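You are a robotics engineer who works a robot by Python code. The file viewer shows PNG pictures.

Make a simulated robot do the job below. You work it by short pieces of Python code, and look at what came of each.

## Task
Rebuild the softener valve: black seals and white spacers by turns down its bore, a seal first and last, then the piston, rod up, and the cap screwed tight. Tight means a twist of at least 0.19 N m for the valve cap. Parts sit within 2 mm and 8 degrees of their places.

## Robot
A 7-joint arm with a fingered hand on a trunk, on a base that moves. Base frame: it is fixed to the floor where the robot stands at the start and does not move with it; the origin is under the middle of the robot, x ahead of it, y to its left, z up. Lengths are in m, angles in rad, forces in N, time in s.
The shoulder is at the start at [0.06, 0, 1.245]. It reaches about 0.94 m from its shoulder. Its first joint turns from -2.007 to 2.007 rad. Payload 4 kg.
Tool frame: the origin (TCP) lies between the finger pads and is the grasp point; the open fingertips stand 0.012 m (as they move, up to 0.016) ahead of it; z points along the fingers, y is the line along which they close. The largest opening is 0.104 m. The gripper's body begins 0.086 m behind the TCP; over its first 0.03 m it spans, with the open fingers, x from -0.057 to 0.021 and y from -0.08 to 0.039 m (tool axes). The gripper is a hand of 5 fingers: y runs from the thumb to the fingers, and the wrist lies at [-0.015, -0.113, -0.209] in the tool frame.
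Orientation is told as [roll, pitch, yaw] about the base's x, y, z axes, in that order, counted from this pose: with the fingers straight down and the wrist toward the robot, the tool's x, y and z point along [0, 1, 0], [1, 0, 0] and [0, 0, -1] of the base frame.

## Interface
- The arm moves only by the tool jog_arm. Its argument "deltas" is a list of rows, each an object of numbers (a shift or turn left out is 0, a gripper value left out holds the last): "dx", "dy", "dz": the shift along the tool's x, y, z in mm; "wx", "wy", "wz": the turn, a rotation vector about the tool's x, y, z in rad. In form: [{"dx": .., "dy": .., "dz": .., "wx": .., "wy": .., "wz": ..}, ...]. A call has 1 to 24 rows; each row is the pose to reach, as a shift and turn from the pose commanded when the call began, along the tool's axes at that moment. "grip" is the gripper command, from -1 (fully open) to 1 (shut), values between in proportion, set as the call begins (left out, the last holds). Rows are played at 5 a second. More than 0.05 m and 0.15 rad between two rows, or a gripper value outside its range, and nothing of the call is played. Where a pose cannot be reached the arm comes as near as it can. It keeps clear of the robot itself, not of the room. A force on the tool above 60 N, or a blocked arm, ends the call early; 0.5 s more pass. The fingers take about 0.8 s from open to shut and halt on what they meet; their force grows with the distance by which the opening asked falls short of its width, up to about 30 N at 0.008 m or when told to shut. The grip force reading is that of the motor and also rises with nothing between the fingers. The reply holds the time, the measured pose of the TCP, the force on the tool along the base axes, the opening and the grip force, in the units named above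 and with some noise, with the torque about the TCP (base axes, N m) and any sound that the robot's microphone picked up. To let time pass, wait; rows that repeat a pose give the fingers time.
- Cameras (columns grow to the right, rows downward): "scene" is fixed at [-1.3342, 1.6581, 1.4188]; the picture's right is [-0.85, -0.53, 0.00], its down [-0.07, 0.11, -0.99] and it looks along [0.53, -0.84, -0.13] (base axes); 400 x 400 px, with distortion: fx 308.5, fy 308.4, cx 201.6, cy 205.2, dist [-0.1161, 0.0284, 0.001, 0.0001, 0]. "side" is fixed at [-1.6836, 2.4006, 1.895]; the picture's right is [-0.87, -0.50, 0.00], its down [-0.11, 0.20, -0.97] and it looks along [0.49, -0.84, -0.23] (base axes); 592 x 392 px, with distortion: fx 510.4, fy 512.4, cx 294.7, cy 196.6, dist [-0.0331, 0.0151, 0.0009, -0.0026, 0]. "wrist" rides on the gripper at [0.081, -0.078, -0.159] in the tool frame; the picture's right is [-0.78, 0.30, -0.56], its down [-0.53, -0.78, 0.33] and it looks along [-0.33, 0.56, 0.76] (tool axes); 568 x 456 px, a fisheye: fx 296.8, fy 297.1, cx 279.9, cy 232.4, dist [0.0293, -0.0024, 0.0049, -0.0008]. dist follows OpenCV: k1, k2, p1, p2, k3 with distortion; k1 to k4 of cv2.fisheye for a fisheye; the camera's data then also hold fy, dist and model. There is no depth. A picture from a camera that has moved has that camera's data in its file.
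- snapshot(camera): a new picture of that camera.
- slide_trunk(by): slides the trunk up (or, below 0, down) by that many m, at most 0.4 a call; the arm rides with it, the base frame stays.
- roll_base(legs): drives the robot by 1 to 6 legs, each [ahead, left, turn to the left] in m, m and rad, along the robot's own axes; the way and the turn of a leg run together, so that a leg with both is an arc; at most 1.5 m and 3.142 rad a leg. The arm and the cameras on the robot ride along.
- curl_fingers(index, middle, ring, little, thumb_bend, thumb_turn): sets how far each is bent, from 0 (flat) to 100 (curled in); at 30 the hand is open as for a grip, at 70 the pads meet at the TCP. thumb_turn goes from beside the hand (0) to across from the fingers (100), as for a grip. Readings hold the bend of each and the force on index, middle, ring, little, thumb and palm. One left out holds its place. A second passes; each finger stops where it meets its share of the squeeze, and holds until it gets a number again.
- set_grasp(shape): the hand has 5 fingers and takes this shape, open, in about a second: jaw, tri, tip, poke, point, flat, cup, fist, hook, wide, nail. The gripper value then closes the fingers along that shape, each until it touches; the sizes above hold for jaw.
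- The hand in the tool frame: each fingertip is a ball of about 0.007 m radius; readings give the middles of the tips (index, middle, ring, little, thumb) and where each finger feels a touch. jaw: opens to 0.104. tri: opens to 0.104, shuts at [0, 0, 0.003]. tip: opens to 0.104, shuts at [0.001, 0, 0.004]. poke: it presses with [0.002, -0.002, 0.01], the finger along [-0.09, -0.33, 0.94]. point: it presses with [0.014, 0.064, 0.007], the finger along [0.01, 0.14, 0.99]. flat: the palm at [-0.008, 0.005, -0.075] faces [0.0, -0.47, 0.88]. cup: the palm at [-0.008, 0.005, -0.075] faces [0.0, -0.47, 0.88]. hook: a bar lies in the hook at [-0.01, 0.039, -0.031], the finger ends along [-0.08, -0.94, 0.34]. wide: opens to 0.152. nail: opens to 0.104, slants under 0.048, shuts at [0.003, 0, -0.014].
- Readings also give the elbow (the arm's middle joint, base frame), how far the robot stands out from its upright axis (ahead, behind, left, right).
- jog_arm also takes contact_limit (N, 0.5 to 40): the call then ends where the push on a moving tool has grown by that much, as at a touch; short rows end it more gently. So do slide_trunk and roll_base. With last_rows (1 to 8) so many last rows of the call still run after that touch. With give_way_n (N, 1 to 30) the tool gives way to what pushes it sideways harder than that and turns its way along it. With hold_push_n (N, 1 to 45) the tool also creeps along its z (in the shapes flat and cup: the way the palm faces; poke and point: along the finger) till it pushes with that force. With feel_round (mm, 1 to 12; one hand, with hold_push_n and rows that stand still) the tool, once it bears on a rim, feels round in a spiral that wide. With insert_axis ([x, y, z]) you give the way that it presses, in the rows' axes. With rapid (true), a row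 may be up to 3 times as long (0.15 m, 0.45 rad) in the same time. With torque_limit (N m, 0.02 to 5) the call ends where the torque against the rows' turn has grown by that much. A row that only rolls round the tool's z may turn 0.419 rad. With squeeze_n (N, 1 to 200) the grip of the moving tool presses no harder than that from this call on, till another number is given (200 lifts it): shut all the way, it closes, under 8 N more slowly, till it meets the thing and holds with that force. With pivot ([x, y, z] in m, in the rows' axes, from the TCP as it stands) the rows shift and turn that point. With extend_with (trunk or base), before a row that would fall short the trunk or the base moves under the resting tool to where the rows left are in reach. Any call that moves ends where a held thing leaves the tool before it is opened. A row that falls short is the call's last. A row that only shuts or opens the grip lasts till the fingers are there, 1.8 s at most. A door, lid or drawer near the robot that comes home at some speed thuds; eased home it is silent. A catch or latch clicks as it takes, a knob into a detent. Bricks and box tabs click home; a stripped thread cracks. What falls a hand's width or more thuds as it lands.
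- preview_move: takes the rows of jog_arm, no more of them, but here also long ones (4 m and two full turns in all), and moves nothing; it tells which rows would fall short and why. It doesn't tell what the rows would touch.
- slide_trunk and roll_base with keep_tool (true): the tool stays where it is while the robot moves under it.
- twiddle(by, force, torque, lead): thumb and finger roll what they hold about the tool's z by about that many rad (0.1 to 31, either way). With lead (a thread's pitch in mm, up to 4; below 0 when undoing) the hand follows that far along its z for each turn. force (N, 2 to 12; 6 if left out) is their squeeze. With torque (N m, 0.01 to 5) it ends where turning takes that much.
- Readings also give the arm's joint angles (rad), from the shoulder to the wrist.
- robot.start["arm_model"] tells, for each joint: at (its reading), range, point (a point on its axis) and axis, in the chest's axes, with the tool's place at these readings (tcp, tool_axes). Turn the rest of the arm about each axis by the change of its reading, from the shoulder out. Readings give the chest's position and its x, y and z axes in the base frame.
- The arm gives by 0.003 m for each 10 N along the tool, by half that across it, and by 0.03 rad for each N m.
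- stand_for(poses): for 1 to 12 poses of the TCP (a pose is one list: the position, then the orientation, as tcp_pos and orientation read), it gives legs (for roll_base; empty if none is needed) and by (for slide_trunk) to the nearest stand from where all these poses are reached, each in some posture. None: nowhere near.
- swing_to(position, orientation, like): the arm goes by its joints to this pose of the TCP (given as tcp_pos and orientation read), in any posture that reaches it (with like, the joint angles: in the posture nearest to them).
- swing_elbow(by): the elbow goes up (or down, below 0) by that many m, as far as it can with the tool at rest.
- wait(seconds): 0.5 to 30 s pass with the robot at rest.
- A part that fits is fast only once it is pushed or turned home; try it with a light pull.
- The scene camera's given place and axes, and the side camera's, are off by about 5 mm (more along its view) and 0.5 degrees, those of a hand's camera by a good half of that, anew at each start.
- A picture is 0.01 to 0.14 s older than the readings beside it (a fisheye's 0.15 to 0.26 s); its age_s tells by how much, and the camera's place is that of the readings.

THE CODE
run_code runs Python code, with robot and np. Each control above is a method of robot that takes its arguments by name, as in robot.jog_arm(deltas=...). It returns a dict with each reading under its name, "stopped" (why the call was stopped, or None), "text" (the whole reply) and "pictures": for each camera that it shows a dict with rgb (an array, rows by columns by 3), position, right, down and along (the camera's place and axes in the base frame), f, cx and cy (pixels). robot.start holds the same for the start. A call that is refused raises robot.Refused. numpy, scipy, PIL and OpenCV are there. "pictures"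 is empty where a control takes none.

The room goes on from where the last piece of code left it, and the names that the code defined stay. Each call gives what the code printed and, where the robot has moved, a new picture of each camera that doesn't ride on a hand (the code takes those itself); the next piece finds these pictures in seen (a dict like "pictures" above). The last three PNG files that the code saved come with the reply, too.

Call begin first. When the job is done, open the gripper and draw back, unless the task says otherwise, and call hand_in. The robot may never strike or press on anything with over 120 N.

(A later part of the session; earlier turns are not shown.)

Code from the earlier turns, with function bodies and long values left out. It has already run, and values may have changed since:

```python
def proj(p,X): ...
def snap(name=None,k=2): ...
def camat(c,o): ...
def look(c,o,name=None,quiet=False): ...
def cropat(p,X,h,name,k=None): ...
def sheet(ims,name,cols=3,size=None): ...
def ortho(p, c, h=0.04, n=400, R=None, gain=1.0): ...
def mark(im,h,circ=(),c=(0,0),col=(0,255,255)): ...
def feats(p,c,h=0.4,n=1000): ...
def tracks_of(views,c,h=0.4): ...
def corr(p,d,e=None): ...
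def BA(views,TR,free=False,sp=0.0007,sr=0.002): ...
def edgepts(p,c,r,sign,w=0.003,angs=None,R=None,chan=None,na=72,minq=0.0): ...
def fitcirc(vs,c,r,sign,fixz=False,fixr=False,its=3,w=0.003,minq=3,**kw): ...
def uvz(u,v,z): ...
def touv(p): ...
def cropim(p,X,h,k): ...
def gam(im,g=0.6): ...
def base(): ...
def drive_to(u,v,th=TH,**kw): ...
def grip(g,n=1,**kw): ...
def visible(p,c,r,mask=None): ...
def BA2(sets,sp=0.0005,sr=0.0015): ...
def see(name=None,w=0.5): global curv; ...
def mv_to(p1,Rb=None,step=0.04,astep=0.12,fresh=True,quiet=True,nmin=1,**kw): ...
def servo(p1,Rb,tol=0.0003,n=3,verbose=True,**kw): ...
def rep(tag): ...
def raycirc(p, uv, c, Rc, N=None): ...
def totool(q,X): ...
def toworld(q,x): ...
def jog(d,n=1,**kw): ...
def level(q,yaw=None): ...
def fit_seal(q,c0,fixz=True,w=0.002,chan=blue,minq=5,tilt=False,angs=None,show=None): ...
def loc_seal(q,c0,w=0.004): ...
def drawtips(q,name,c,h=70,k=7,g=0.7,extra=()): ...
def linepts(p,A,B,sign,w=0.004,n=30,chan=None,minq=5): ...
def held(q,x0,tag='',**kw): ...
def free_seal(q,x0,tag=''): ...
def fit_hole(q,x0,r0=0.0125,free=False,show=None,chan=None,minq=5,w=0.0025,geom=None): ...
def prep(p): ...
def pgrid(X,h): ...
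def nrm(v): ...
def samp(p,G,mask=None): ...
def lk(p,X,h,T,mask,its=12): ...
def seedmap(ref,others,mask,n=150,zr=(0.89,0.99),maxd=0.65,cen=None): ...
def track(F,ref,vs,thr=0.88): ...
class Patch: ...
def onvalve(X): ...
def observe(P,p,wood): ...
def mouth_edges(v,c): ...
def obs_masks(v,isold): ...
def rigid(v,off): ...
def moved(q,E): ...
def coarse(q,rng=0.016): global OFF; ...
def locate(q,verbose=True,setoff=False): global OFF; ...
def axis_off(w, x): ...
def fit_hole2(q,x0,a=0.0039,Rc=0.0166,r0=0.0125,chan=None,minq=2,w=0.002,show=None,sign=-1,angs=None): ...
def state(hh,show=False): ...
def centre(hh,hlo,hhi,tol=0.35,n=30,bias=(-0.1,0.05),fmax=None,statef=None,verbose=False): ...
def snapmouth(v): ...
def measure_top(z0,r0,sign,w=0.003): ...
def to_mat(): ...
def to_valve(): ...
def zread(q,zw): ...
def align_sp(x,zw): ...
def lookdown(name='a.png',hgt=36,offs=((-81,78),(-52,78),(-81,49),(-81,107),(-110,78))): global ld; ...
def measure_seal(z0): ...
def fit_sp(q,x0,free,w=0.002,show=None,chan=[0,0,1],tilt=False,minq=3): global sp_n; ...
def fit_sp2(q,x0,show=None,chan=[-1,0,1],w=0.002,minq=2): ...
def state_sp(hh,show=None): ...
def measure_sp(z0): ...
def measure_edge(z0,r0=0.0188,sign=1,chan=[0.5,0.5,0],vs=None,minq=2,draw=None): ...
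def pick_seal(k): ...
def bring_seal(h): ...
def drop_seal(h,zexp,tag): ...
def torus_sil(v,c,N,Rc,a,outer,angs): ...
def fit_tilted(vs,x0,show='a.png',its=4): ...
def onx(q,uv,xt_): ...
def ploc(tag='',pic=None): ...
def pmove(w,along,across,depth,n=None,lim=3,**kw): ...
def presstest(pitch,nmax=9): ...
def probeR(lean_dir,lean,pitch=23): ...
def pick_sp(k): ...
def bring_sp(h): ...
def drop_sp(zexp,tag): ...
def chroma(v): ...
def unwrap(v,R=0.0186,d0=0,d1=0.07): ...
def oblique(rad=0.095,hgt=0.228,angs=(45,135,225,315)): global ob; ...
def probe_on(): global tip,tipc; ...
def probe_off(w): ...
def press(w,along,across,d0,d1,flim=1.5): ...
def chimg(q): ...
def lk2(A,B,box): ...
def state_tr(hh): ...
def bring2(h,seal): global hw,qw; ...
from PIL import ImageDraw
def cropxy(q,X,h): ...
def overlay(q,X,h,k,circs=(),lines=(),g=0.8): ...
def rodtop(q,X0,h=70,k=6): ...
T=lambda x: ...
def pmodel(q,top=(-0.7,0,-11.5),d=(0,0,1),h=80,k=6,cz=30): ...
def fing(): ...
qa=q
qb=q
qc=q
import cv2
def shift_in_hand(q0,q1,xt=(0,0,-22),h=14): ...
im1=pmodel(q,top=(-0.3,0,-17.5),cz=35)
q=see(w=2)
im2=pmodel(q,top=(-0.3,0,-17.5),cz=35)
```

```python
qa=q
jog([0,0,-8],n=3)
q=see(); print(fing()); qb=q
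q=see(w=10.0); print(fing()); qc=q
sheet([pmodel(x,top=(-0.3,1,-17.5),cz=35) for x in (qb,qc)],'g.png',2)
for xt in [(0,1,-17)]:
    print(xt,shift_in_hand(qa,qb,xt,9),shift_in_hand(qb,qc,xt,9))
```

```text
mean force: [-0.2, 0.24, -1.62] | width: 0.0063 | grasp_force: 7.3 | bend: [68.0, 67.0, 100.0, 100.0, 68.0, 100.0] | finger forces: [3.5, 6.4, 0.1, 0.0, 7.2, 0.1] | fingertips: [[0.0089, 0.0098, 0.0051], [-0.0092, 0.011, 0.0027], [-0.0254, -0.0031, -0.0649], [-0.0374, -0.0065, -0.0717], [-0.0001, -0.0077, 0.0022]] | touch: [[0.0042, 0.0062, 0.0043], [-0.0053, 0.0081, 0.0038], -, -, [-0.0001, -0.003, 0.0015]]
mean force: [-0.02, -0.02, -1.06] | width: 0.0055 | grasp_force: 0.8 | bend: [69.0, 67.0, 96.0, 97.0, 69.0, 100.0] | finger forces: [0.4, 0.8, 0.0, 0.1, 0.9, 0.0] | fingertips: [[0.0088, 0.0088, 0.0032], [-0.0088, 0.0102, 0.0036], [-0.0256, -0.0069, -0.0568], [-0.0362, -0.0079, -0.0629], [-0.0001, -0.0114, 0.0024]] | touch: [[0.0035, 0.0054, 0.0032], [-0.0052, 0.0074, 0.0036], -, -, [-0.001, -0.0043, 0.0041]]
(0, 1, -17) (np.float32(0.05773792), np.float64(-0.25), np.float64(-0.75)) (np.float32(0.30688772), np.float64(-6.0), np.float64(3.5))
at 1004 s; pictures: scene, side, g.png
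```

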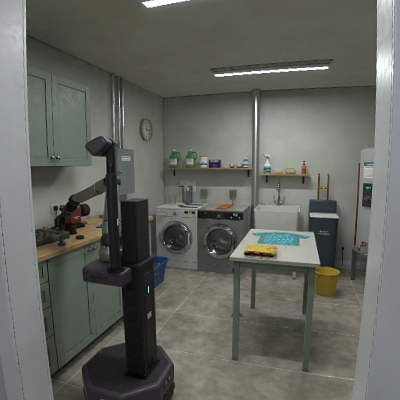

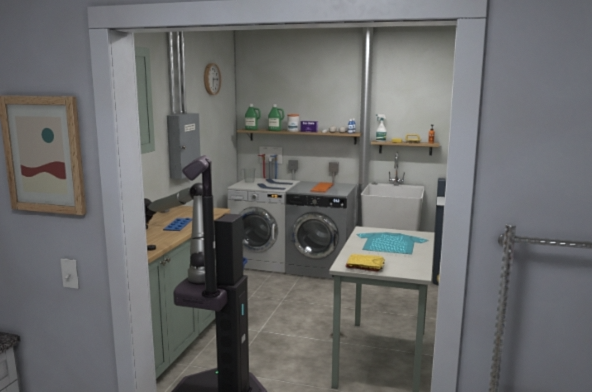

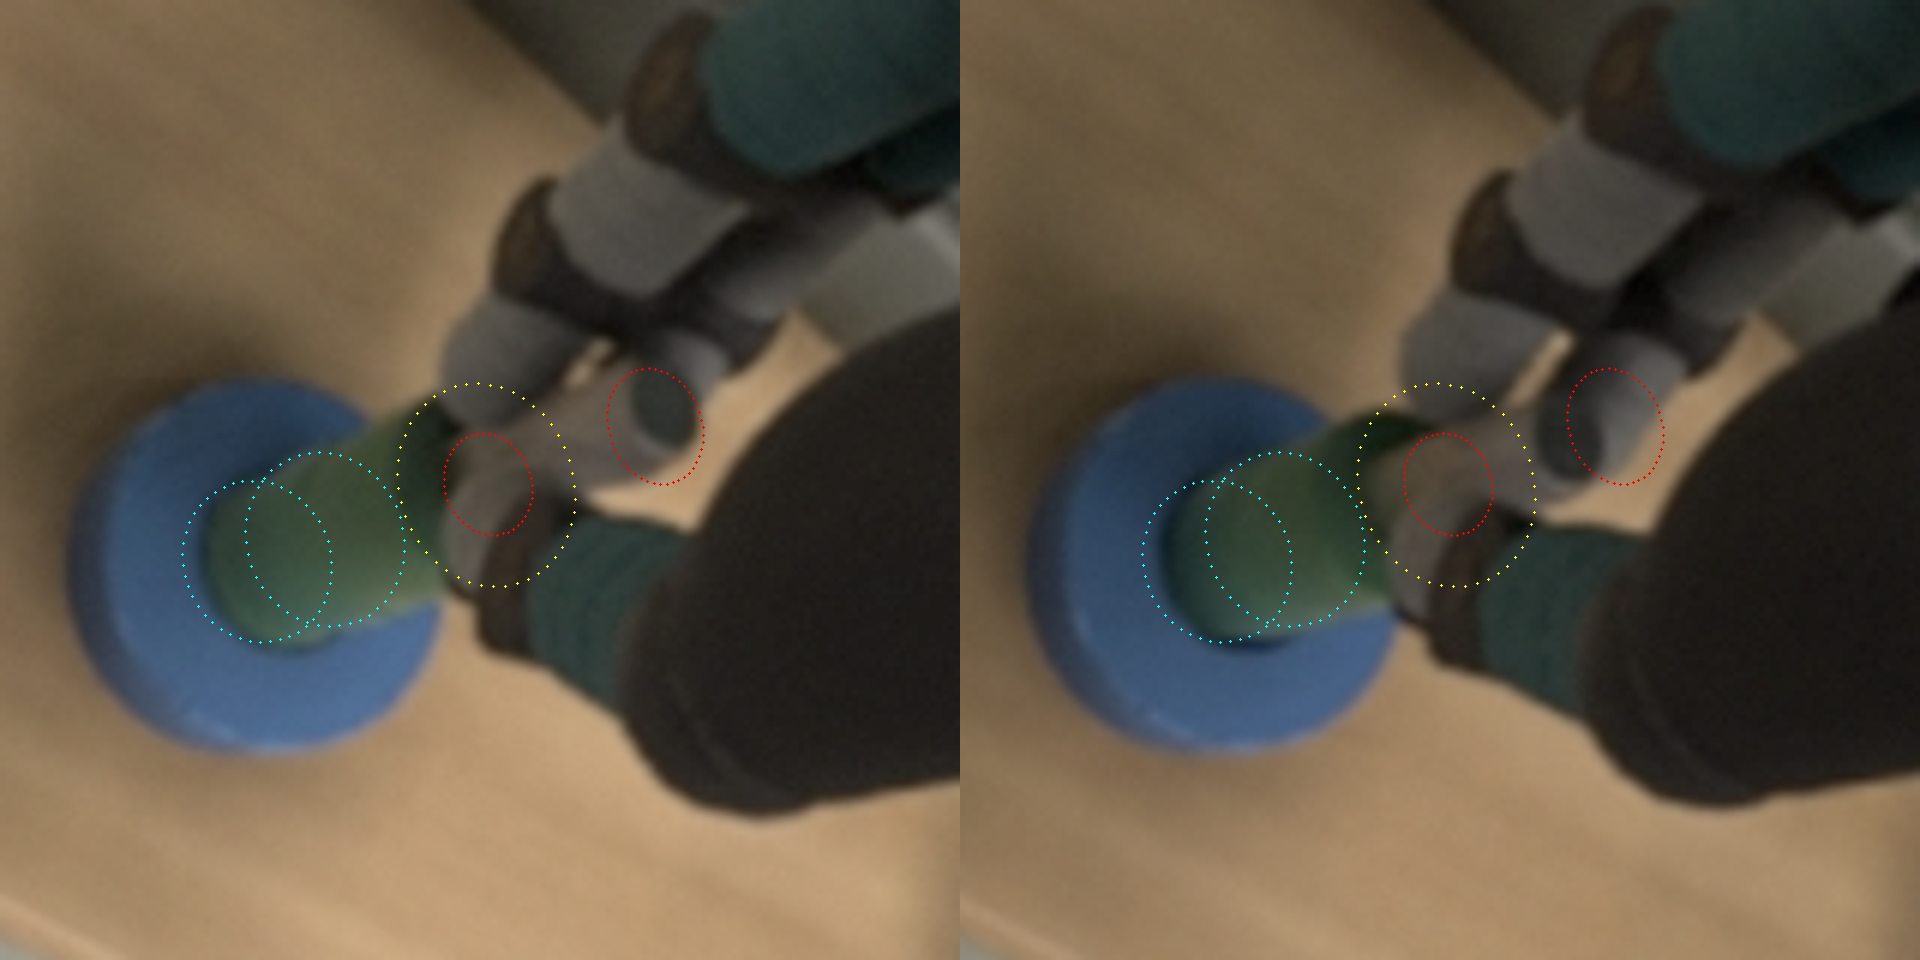

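```python
grip(0.7,4)
jog([0,0,8],n=2)
q=see(); print(fing(),q['tp']); im0=pmodel(q,top=(-0.3,1,-17.5),cz=35)
grip(0.82,4,squeeze_n=12)
q=see(); print(fing())
grip(1.0,5,squeeze_n=12)
q=see(); print(fing()); qa=q
q=see(w=3); print(fing()); qa=q
sheet([im0,pmodel(q,top=(-0.3,1,-17.5),cz=35)],'g.png',2)
```

```text
mean force: [-0.12, 0.16, -0.57] | width: 0.0169 | grasp_force: 0.0 | bend: [64.0, 64.0, 95.0, 96.0, 63.0, 100.0] | finger forces: [0.1, 0.1, 0.0, 0.1, 0.0, 0.0] | fingertips: [[0.0086, 0.0132, 0.0043], [-0.0096, 0.0148, 0.0039], [-0.0255, -0.0067, -0.0546], [-0.036, -0.0076, -0.0617], [-0.001, -0.0163, 0.004]] [0.4775 0.4835 0.9836]
mean force: [-0.4, -0.12, 0.12] | width: 0.0086 | grasp_force: 2.6 | bend: [68.0, 67.0, 98.0, 98.0, 67.0, 100.0] | finger forces: [0.5, 0.6, 0.0, 0.0, 1.1, 0.1] | fingertips: [[0.0085, 0.0099, 0.0044], [-0.0089, 0.0112, 0.0034], [-0.0252, -0.0075, -0.0584], [-0.0356, -0.0087, -0.0655], [0.0005, -0.0112, 0.0031]] | touch: [[0.004, 0.0053, 0.0044], [-0.0047, 0.0077, 0.0038], -, -, [-0.0015, -0.0042, 0.003]]
mean force: [0.17, -0.17, -0.1] | width: 0.0052 | grasp_force: 10.5 | bend: [70.0, 68.0, 100.0, 100.0, 68.0, 100.0] | finger forces: [3.7, 5.5, 0.0, 0.0, 7.9, 0.0] | fingertips: [[0.009, 0.0075, 0.004], [-0.009, 0.0098, 0.0042], [-0.0253, -0.0039, -0.0652], [-0.0372, -0.0059, -0.0693], [-0.0003, -0.0091, 0.002]] | touch: [[0.0042, 0.0049, 0.0032], [-0.0056, 0.007, 0.0029], -, -, [-0.0004, -0.0039, 0.0025]]
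mean force: [-0.01, 0.17, 0.26] | width: 0.0052 | grasp_force: 10.3 | bend: [70.0, 68.0, 100.0, 100.0, 68.0, 100.0] | finger forces: [3.6, 5.6, 0.0, 0.1, 7.8, 0.0] | fingertips: [[0.009, 0.0075, 0.004], [-0.009, 0.0098, 0.0042], [-0.0253, -0.0039, -0.0652], [-0.0372, -0.0059, -0.0693], [-0.0003, -0.0091, 0.002]] | touch: [[0.0043, 0.0047, 0.0039], [-0.0063, 0.0072, 0.0031], -, -, [-0.0011, -0.0033, 0.0018]]
at 1015 s; pictures: scene, side, g.png
```

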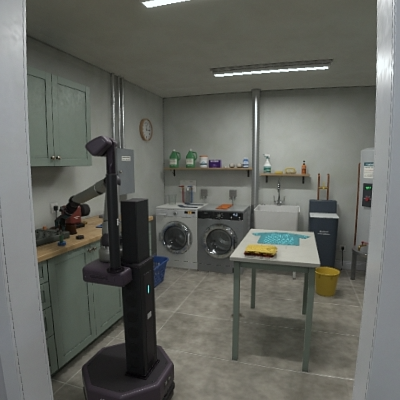

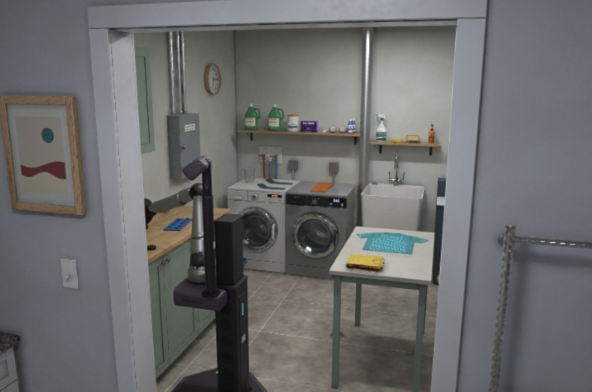

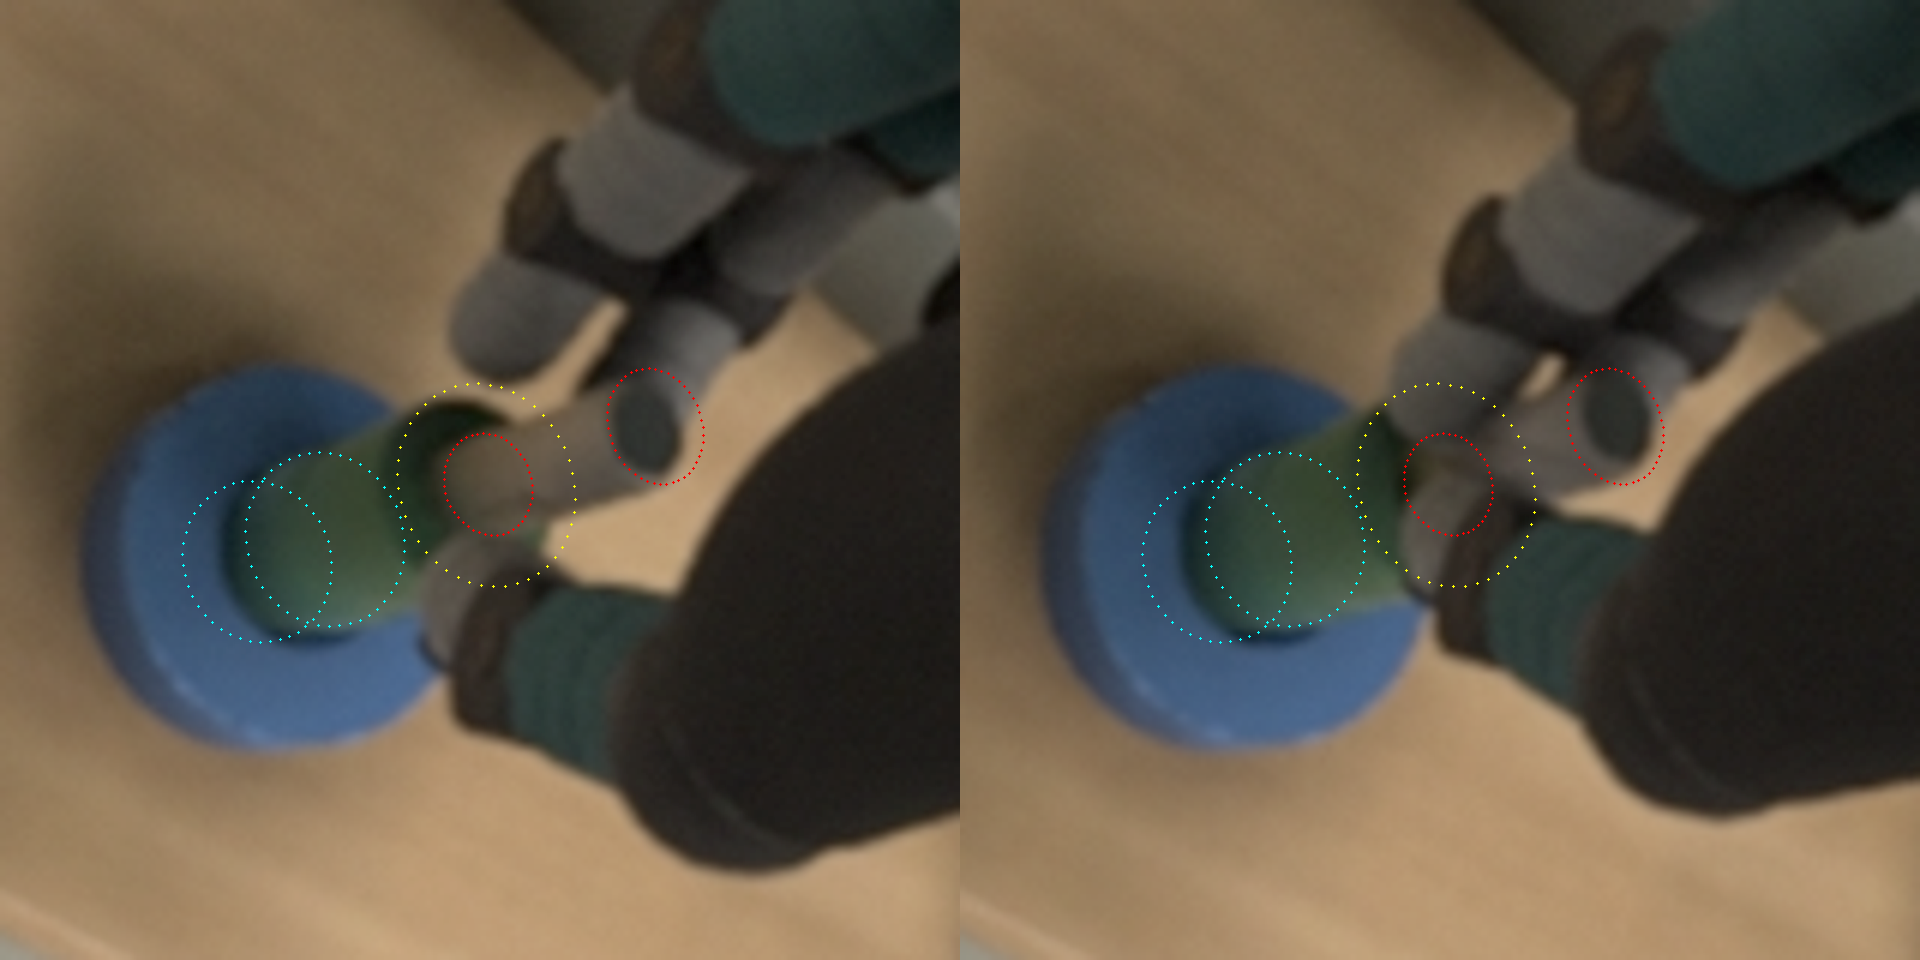

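```python
jog([0,0,-8],n=3)
q=see(); print(fing()); qb=q
for i in range(4):
    q=see(w=7.0); print(fing()); print(shift_in_hand(qb,q,(0,1,-17),9))
qc=q
sheet([pmodel(x,top=(-0.3,1,-17.5),cz=35) for x in (qb,qc)],'g.png',2)
```

```text
mean force: [0.1, -0.06, -1.22] | width: 0.0044 | grasp_force: 12.0 | bend: [70.0, 68.0, 100.0, 100.0, 69.0, 100.0] | finger forces: [5.9, 8.1, 0.1, 0.0, 9.9, 0.0] | fingertips: [[0.008, 0.0069, 0.0038], [-0.0091, 0.0114, 0.004], [-0.025, -0.0055, -0.0656], [-0.0372, -0.0059, -0.0693], [0.0001, -0.0072, 0.0021]] | touch: [[0.0042, 0.0048, 0.0026], [-0.0063, 0.0068, 0.0046], -, -, [-0.0005, -0.0031, 0.0029]]
mean force: [0.05, 0.12, -1.45] | width: 0.0044 | grasp_force: 12.2 | bend: [70.0, 68.0, 100.0, 100.0, 69.0, 100.0] | finger forces: [4.1, 7.6, 0.0, 0.1, 9.1, 0.0] | fingertips: [[0.0089, 0.0059, 0.0037], [-0.0096, 0.0115, 0.0038], [-0.025, -0.0055, -0.0656], [-0.0372, -0.0059, -0.0693], [-0.0003, -0.0063, 0.002]] | touch: [[0.0037, 0.0054, 0.0038], [-0.0057, 0.008, 0.0037], -, -, [-0.0004, -0.0017, 0.0025]]
(np.float32(0.07847779), np.float64(0.75), np.float64(-1.75))
mean force: [0.06, 0.03, -1.39] | width: 0.004 | grasp_force: 11.8 | bend: [71.0, 67.0, 100.0, 100.0, 69.0, 100.0] | finger forces: [4.7, 9.8, 0.0, 0.0, 9.5, 0.0] | fingertips: [[0.0083, 0.0051, 0.003], [-0.0096, 0.0115, 0.0038], [-0.025, -0.0055, -0.0656], [-0.0372, -0.0059, -0.0693], [-0.001, -0.0079, 0.0021]] | touch: [[0.0033, 0.0054, 0.0028], [-0.0063, 0.0078, 0.0036], -, -, [-0.0017, -0.0012, 0.0013]]
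(np.float32(0.08917761), np.float64(1.75), np.float64(-0.5))
mean force: [0.1, 0.0, -1.29] | width: 0.005 | grasp_force: 12.3 | bend: [70.0, 67.0, 100.0, 100.0, 68.0, 100.0] | finger forces: [11.4, 14.9, 0.0, 0.0, 9.8, 0.0] | fingertips: [[0.008, 0.0062, 0.0021], [-0.0084, 0.0112, 0.0037], [-0.025, -0.0055, -0.0656], [-0.0372, -0.0059, -0.0693], [0.0, -0.008, 0.0023]] | touch: [[0.0039, 0.005, 0.0037], [-0.0048, 0.0085, 0.004], -, -, [-0.0017, -0.0035, 0.0027]]
(np.float32(0.09747257), np.float64(0.5), np.float64(-1.0))
mean force: [0.08, -0.06, -1.49] | width: 0.0051 | grasp_force: 12.4 | bend: [70.0, 67.0, 100.0, 100.0, 68.0, 100.0] | finger forces: [7.4, 14.6, 0.0, 0.1, 10.0, 0.0] | fingertips: [[0.0087, 0.0061, 0.0028], [-0.0084, 0.0112, 0.0037], [-0.025, -0.0055, -0.0656], [-0.0372, -0.0059, -0.0693], [0.0, -0.008, 0.0023]] | touch: [[0.006, 0.0051, 0.0037], [-0.0053, 0.0077, 0.0056], -, -, [-0.0006, -0.0023, 0.0019]]
(np.float32(0.10454565), np.float64(0.0), np.float64(-1.75))
at 1045 s; pictures: scene, side, g.png
```

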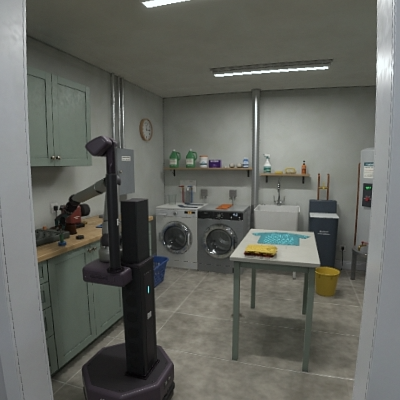

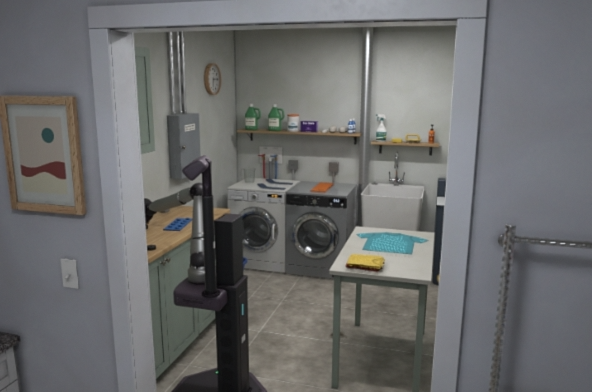

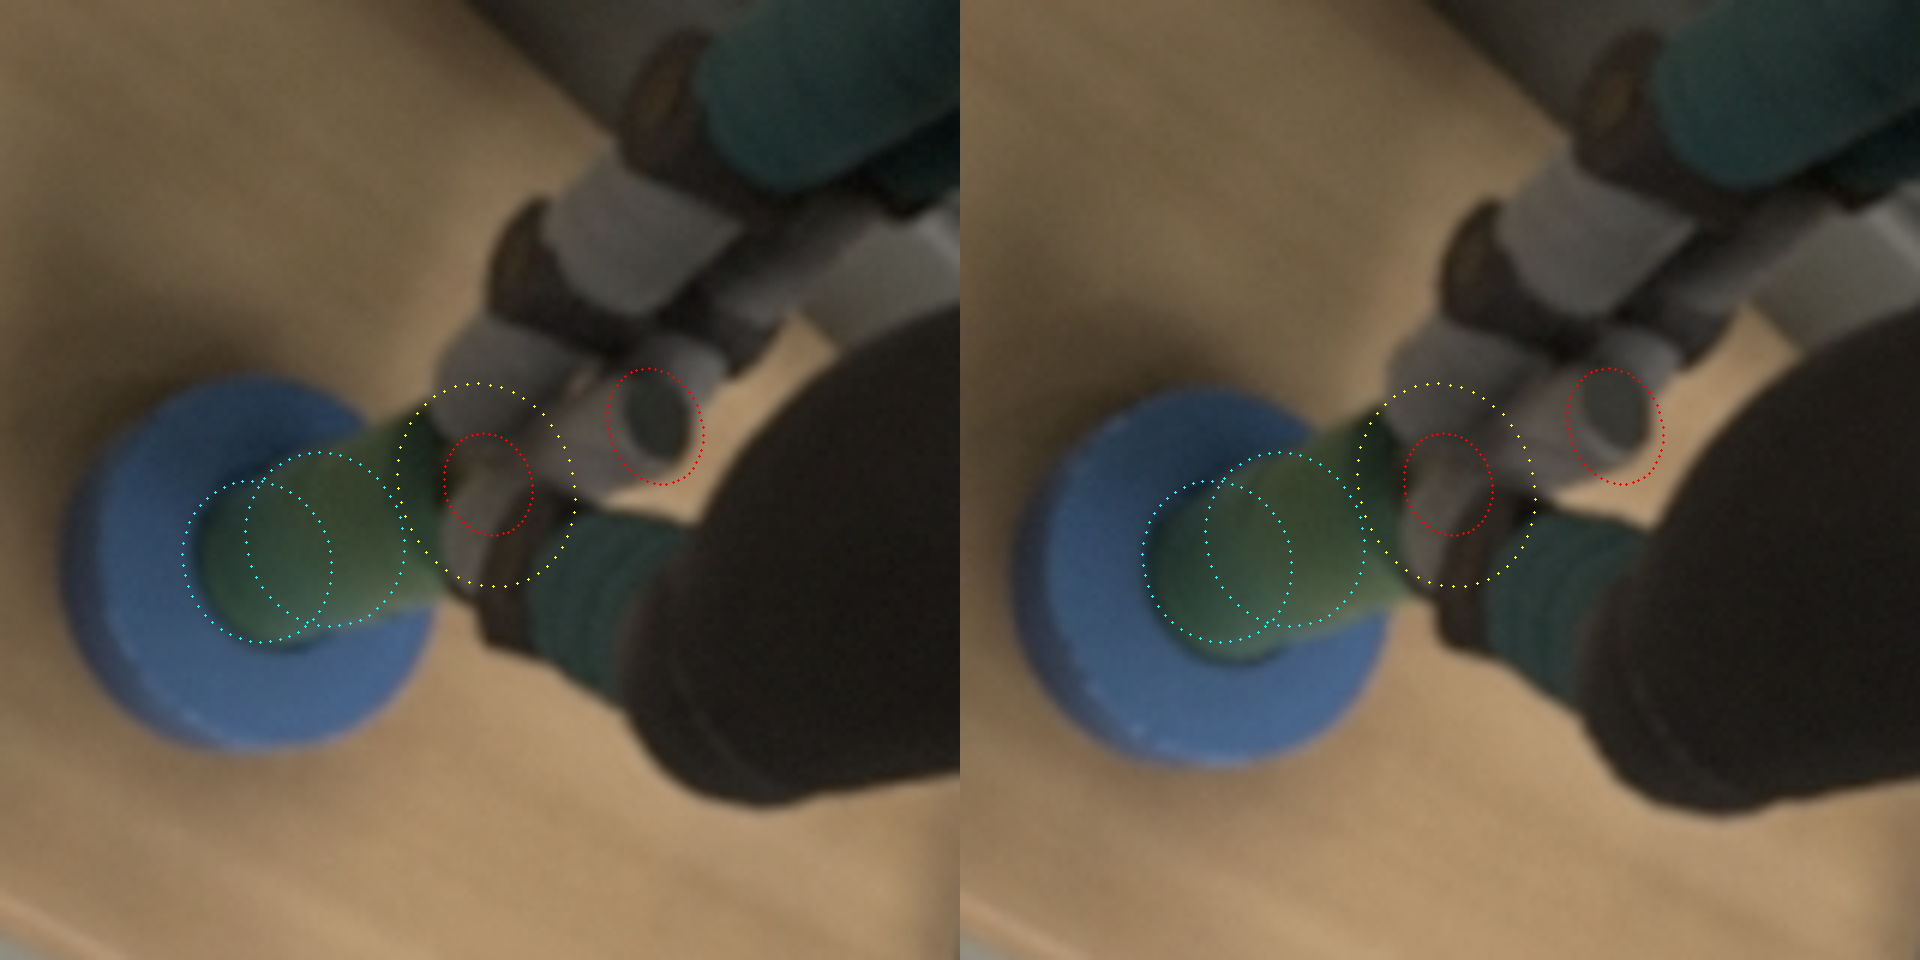

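```python
qs=[]
for i in range(8):
    q=see(w=0.5); qs.append(q)
    t=fing(); print(t[t.find('finger forces'):t.find('touch')][:130], shift_in_hand(qc,q,(0,1,-17),9)[1:], shift_in_hand(qc,q,(0,1,70),16)[1:])
sheet([pmodel(x,top=(-0.3,1,-17.5),cz=35,h=70,k=4) for x in qs[:6]],'g.png',3)
```

```text
finger forces: [7.3, 14.4, 0.0, 0.0, 9.9, 0.0] | fingertips: [[0.0087, 0.0061, 0.0028], [-0.0084, 0.0112, 0.0037], [-0.025, -0.005 (np.float64(0.0), np.float64(0.0)) (np.float64(0.0), np.float64(0.0))
finger forces: [7.4, 14.5, 0.0, 0.0, 10.1, 0.0] | fingertips: [[0.0087, 0.0061, 0.0028], [-0.0084, 0.0112, 0.0037], [-0.025, -0.00 (np.float64(0.0), np.float64(0.0)) (np.float64(0.0), np.float64(0.0))
finger forces: [8.4, 14.4, 0.1, 0.0, 9.2, 0.0] | fingertips: [[0.0089, 0.0055, 0.0039], [-0.0084, 0.0112, 0.0037], [-0.025, -0.005 (np.float64(-0.25), np.float64(-0.25)) (np.float64(0.25), np.float64(0.0))
finger forces: [8.4, 14.5, 0.0, 0.0, 9.3, 0.0] | fingertips: [[0.0089, 0.0055, 0.0039], [-0.0084, 0.0112, 0.0037], [-0.025, -0.005 (np.float64(-0.5), np.float64(-0.25)) (np.float64(0.25), np.float64(0.0))
finger forces: [8.4, 14.4, 0.0, 0.0, 9.2, 0.0] | fingertips: [[0.0089, 0.0055, 0.0039], [-0.0084, 0.0112, 0.0037], [-0.025, -0.005 (np.float64(-0.5), np.float64(-0.25)) (np.float64(0.25), np.float64(0.0))
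finger forces: [8.4, 14.4, 0.0, 0.0, 9.3, 0.0] | fingertips: [[0.0089, 0.0055, 0.0039], [-0.0084, 0.0112, 0.0037], [-0.025, -0.005 (np.float64(-0.5), np.float64(-0.25)) (np.float64(0.25), np.float64(0.0))
finger forces: [8.4, 14.5, 0.1, 0.1, 9.2, 0.0] | fingertips: [[0.0089, 0.0055, 0.0039], [-0.0084, 0.0112, 0.0037], [-0.025, -0.005 (np.float64(-0.5), np.float64(-0.25)) (np.float64(0.25), np.float64(0.0))
finger forces: [8.4, 14.4, 0.1, 0.1, 9.4, 0.0] | fingertips: [[0.0089, 0.0055, 0.0039], [-0.0084, 0.0112, 0.0037], [-0.025, -0.005 (np.float64(-0.5), np.float64(-0.25)) (np.float64(0.25), np.float64(0.0))
at 1049 s; pictures: scene, side, g.png
```

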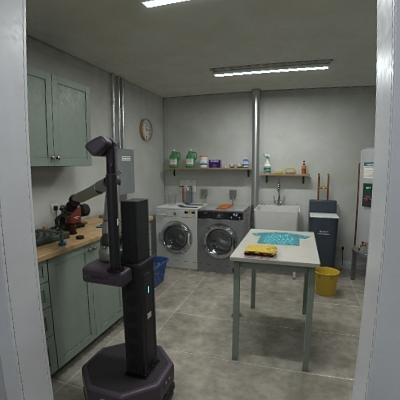

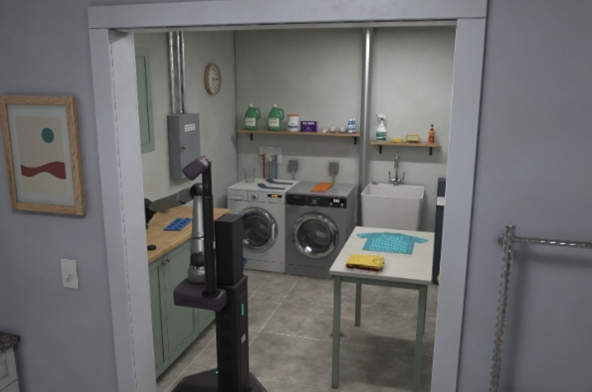

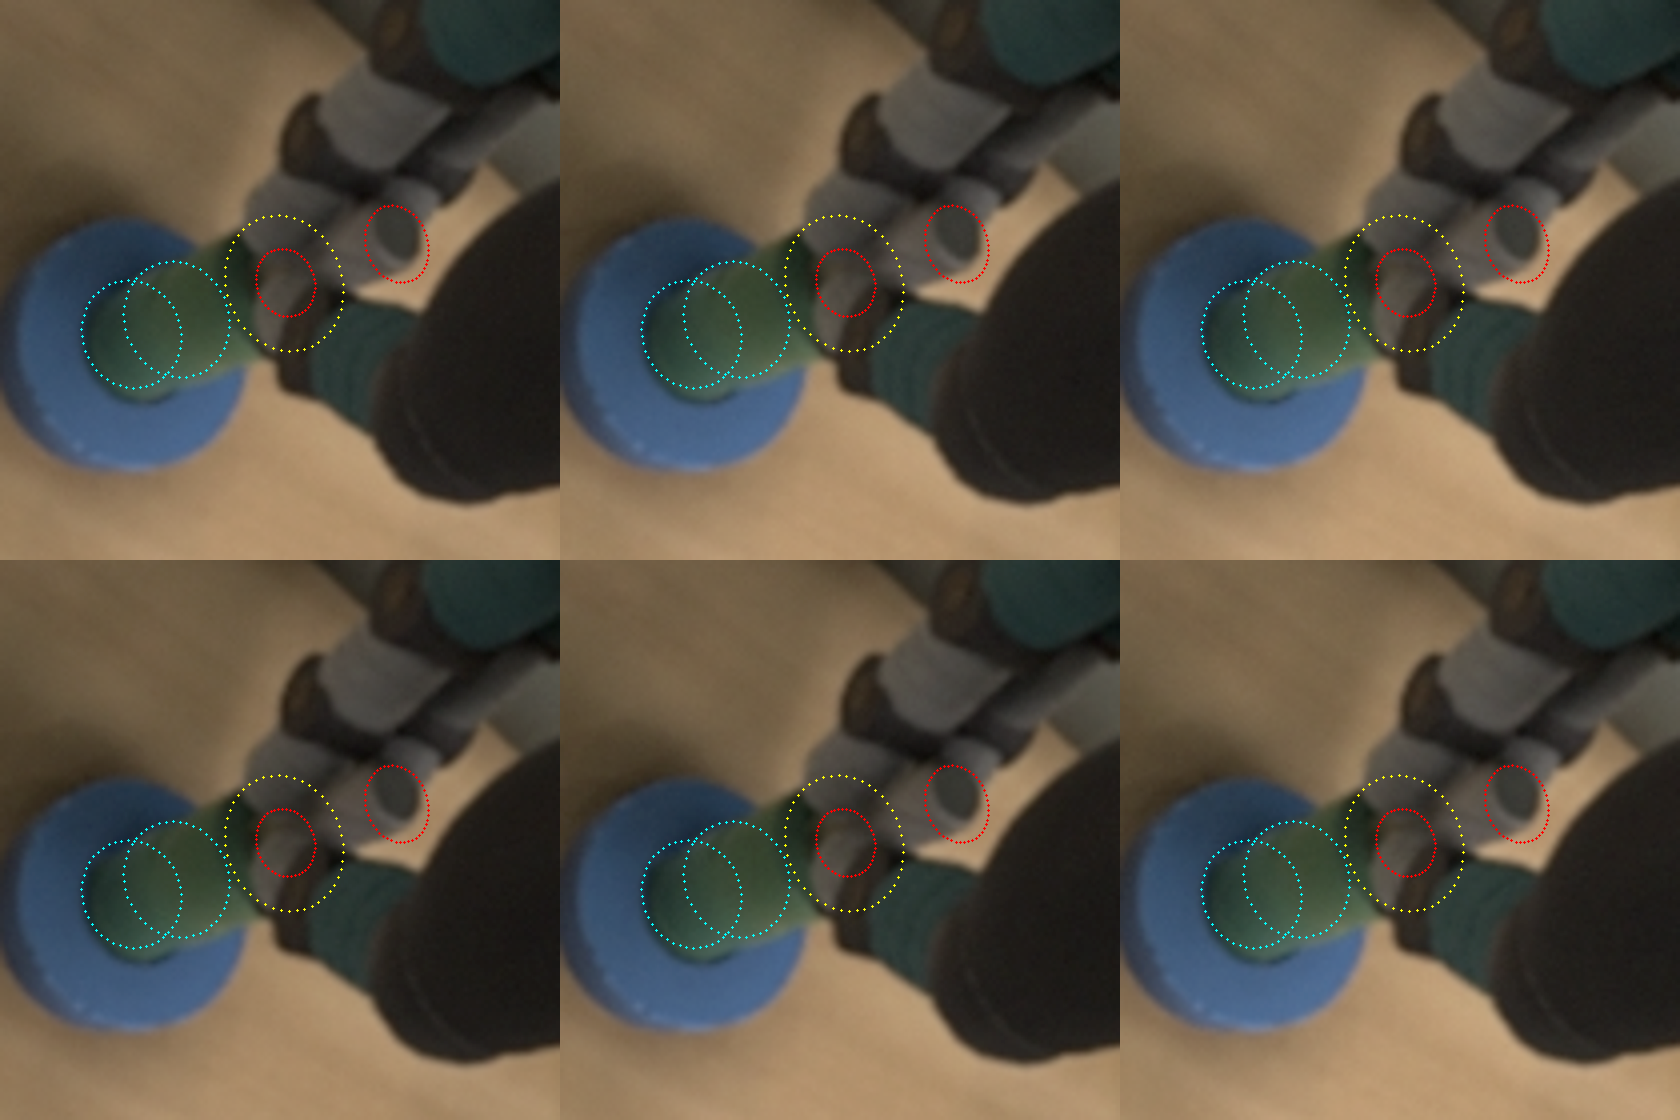

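```python
jog([0,0,-12],n=4)
q=see(); print(fing()); q1=q
jog([0,0,-14],n=4)
q=see(); print(fing()); q2=q
sheet([pmodel(x,top=(-0.3,1,-17.5),cz=55,h=70,k=7) for x in (q1,q2)],'g.png',2)
```

```text
mean force: [-0.09, -0.14, -1.07] | width: 0.005 | grasp_force: 11.4 | bend: [70.0, 67.0, 100.0, 100.0, 68.0, 100.0] | finger forces: [8.5, 14.2, 0.1, 0.0, 9.2, 0.1] | fingertips: [[0.0089, 0.0055, 0.0039], [-0.0084, 0.0112, 0.0037], [-0.025, -0.0055, -0.0656], [-0.0372, -0.0059, -0.0693], [0.0008, -0.0083, 0.0014]] | touch: [[0.0049, 0.005, 0.004], [-0.005, 0.0073, 0.0049], -, -, [0.0008, -0.0032, 0.0023]]
mean force: [0.07, -0.14, -1.41] | width: 0.0045 | grasp_force: 12.0 | bend: [70.0, 68.0, 100.0, 100.0, 68.0, 100.0] | finger forces: [4.2, 9.0, 0.0, 0.0, 8.0, 0.1] | fingertips: [[0.0087, 0.0074, 0.0031], [-0.0107, 0.0106, 0.0029], [-0.025, -0.0055, -0.0656], [-0.0372, -0.0059, -0.0693], [0.0008, -0.0083, 0.0014]] | touch: [[0.005, 0.005, 0.0044], [-0.0056, 0.0073, 0.004], -, -, [-0.0015, -0.0021, 0.0014]]
at 1052 s; pictures: scene, side, g.png
```

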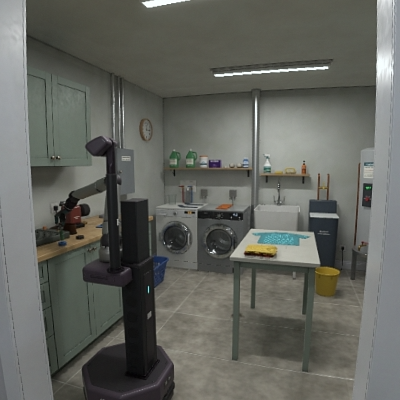

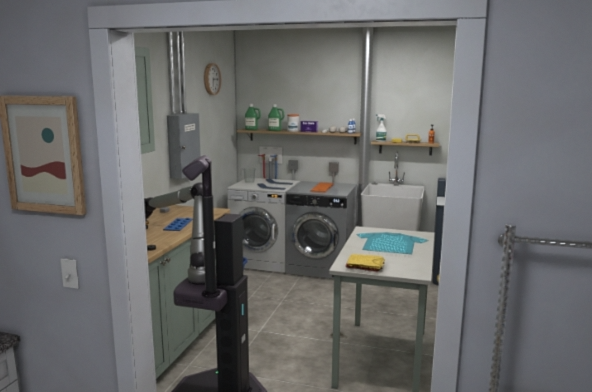

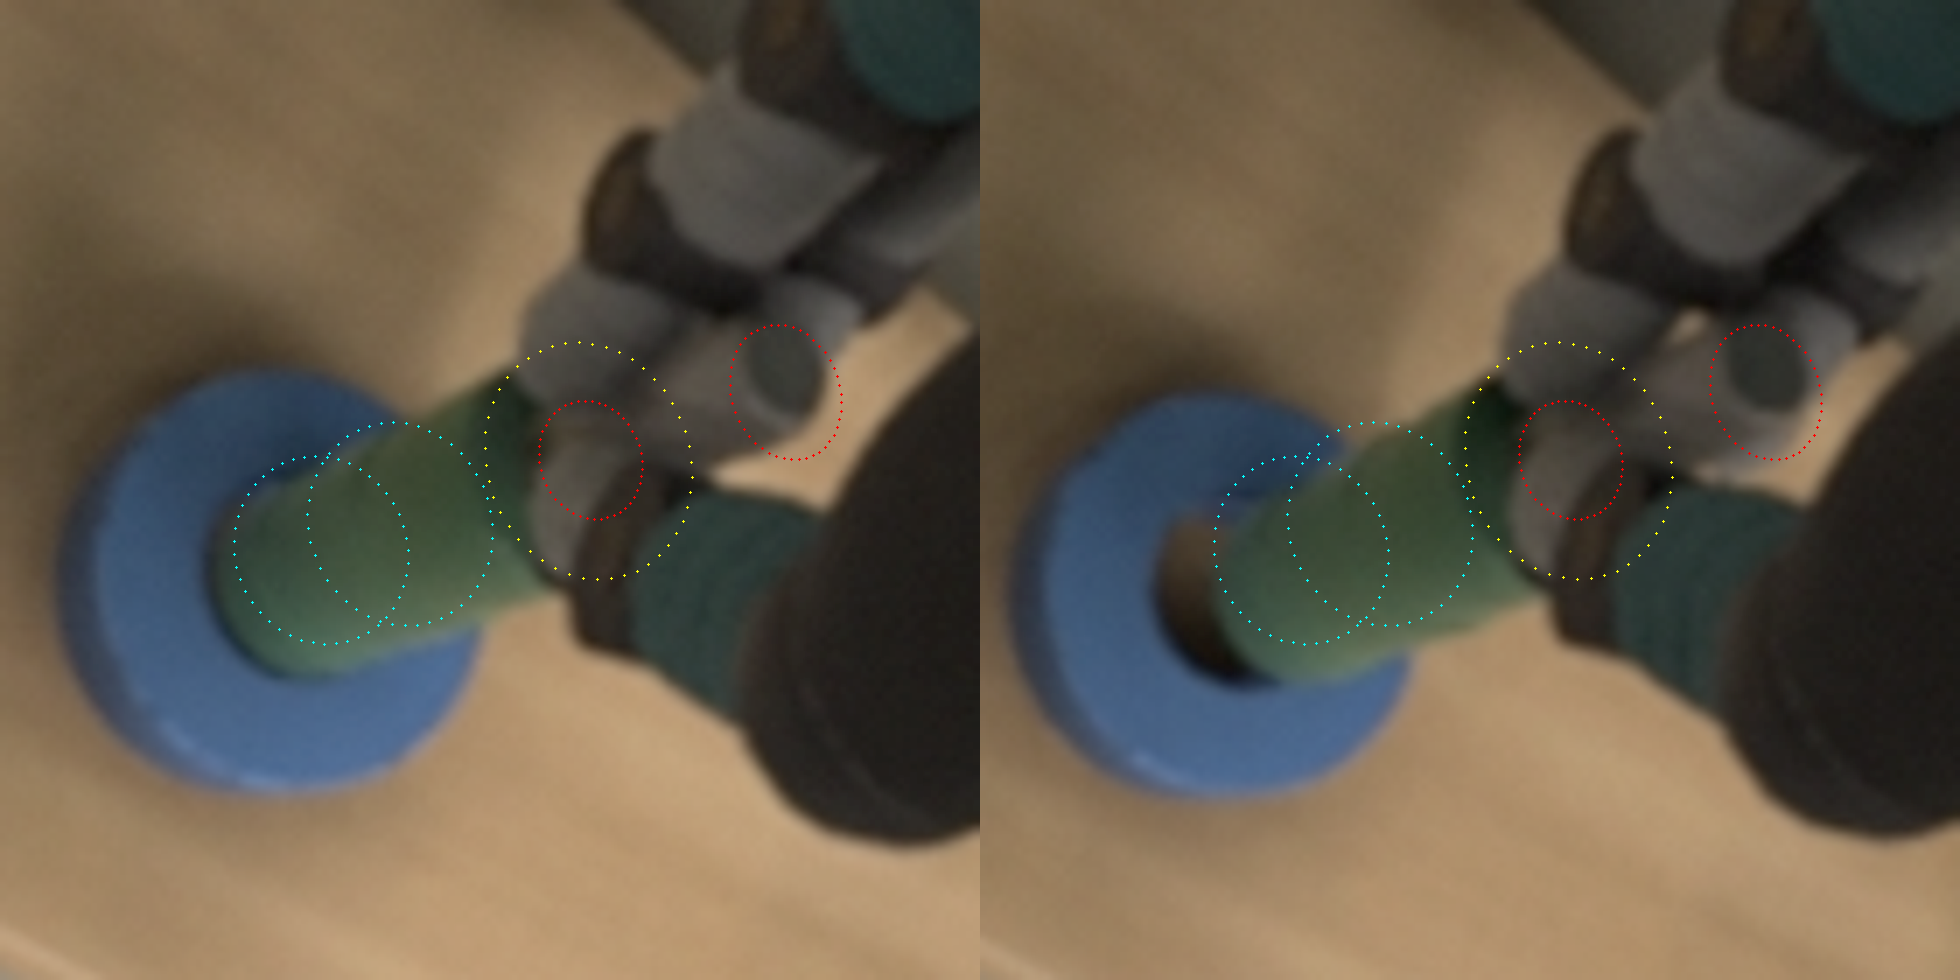

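```python
from scipy.optimize import least_squares
from scipy.ndimage import map_coordinates, gaussian_filter
PL=101.5; PR=12.0
def greenness(q):
    a=q['rgb'].astype(float)
    a=gaussian_filter(a,(0.6,0.6,0))
    return (a[...,1]-0.5*(a[...,0]+a[...,2]))   # linear in colour
def pcurve(q,top,d,s0=42):
    # silhouette points of body (tool mm), returns 3D pts & outward dirs
    cam=totool(q,q['position'])*1000
    d=d/np.linalg.norm(d)
    v=cam-top; vp=v-d*(v@d); D=np.linalg.norm(vp); e1=vp/D; e2=np.cross(d,e1)
    al=np.arccos(PR/D)
    P=[];N=[]
    for sg in (1,-1):
        n=np.cos(al)*e1+sg*np.sin(al)*e2
        for s in np.linspace(s0,PL-3,14):
            P.append(top+d*s+PR*n); N.append(n)
    for a in np.linspace(-al*0.85,al*0.85,15):
        n=np.cos(a)*e1+np.sin(a)*e2
        P.append(top+d*(PL-0.7)+(PR-0.2)*n); 
        t=-np.sin(a)*e1+np.cos(a)*e2; w=P[-1]-cam; m=np.cross(t,w); m/=np.linalg.norm(m)
        if m@(n+d)<0: m=-m
        N.append(m)
    return np.array(P),np.array(N)
def pj(q,P): return proj(q,np.array([toworld(q,p/1000.) for p in np.atleast_2d(P)]))
def pfit(q,top=(-0.7,2.8,-17.5),tip=(-3,-3,84),s0=46,rng=4,z0=None):
    top=np.array(top,float); tip=np.array(tip,float)
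    a=q['rgb'].astype(float); G=greenness(q)
    lum=gaussian_filter(a.mean(2),0.6)
    x=np.array([top[0],top[1],top[2],tip[0],tip[1]])
    def un(x):
        t=x[:3]; dd=np.array([x[3]-x[0],x[4]-x[1],0]); dd[2]=np.sqrt(PL**2-dd[0]**2-dd[1]**2); return t,dd/PL
    # rod top: dark disc
    c=pj(q,top)[0]
    for it in range(4):
        yy,xx=np.mgrid[int(c[1])-9:int(c[1])+11,int(c[0])-9:int(c[0])+11]
        sub=a[yy,xx]; ch=(sub[...,1]-sub[...,0])/(sub.mean(2)+15)
        wgt=np.clip(ch+0.05,0,0.06)*(np.hypot(xx-c[0],yy-c[1])<8.5)
        if wgt.sum()>0: c=np.array([(xx*wgt).sum(),(yy*wgt).sum()])/wgt.sum()
    for it in range(3):
        t,d=un(x); P,N=pcurve(q,t,d,s0)
        u0=pj(q,P); u1=pj(q,P+N*0.5); nn=u1-u0; nn/=np.linalg.norm(nn,axis=1)[:,None]
        ss=np.arange(-rng,rng+0.01,0.25) if it==0 else np.arange(-2.5,2.51,0.25)
        E=[];W=[]
        for u,n in zip(u0,nn):
            pts=u+ss[:,None]*n
            prof=map_coordinates(G,[pts[:,1],pts[:,0]],order=1)
            g=-np.gradient(prof); k=np.argmax(g); ww=np.clip(g-0.5*g[k],0,None)
            E.append(u+n*((ss*ww).sum()/max(ww.sum(),1e-9))); W.append(min(1,max(0,(prof[0]-prof[-1]))/8))
        E=np.array(E);W=np.array(W)
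        def res(x):
            t,d=un(x); P,_=pcurve(q,t,d,s0)
            r=((pj(q,P)-E)*nn).sum(1)*W
            g=t+d*(3-t[2])/d[2]
            return np.r_[r,(pj(q,t)[0]-c)*1.5,(g[:2]-GP)*0.8,(t[2]-(z0 if z0 is not None else -17.5))*0.5]
        s=least_squares(res,x,loss='soft_l1',f_scale=0.5); x=s.x
    t,d=un(x)
    return dict(top=t,d=d,tip=t+d*PL,E=E,W=W,c=c,rms=np.sqrt(np.mean(s.fun[:len(E)]**2)),tail=s.fun[len(E):])
GP=np.array([-1.3,2.0])
def pshow(q,f,h=70,k=7,cz=55,extra=()):
    T=lambda x:toworld(q,np.array(x)/1000.)
    t,d=f['top'],f['d']; n=q['tR']@d
    X=T(t+d*cz)
    im=overlay(q,X,h,k,[(T(t),0.0045,'red',n),(T(t+d*34),0.012,'yellow',n),(T(t+d*(PL-0.7)),0.0118,'cyan',n)]+list(extra))
    x0,y0=cropxy(q,X,h); dr=ImageDraw.Draw(im)
    for (u,v),w in zip(np.vstack([f['E'],f['c']]),np.r_[f['W'],1]):
        x,y=(u-x0+.5)*k,(v-y0+.5)*k
        dr.ellipse([x-2,y-2,x+2,y+2],fill='magenta' if w>0.5 else 'gray')
    return im
f2=pfit(q2); print(f2['top'],f2['tip'],f2['d'],f2['rms'],f2['tail'])
jog([0,0,-95],n=10)
q=see(); print(fing(),q['tp'])
f=pfit(q,f2['top'],f2['tip']); print(f['top'],f['tip'],f['d'],f['rms'],f['tail'])
sheet([pshow(q2,f2),pshow(q,f)],'g.png',2)
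```

```text
[  0.0949   4.1811 -15.7529] [-3.3117 -3.4118 85.4053] [-0.0336 -0.0748  0.9966] 0.4293496438747149 [0.3015 0.8136 0.6107 0.6188 0.8735]
mean force: [-0.1, 0.22, -1.33] | width: 0.0056 | grasp_force: 11.8 | bend: [70.0, 68.0, 100.0, 100.0, 68.0, 100.0] | finger forces: [3.8, 10.0, 0.0, 0.0, 8.4, 0.1] | fingertips: [[0.0083, 0.0062, 0.0042], [-0.0107, 0.0106, 0.0029], [-0.025, -0.0055, -0.0656], [-0.0372, -0.0059, -0.0693], [-0.0012, -0.0082, 0.002]] | touch: [[0.0028, 0.0045, 0.0034], [-0.0062, 0.0068, 0.004], -, -, [-0.0015, -0.0026, 0.0021]] [0.4777 0.4843 1.114 ]
[ -0.8492   4.2487 -15.8901] [-3.8957 -4.118  85.2186] [-0.03   -0.0824  0.9961] 0.47885123628470033 [ 0.1652  0.5878 -0.0947  0.5485  0.805 ]
at 1055 s; pictures: scene, side, g.png
```

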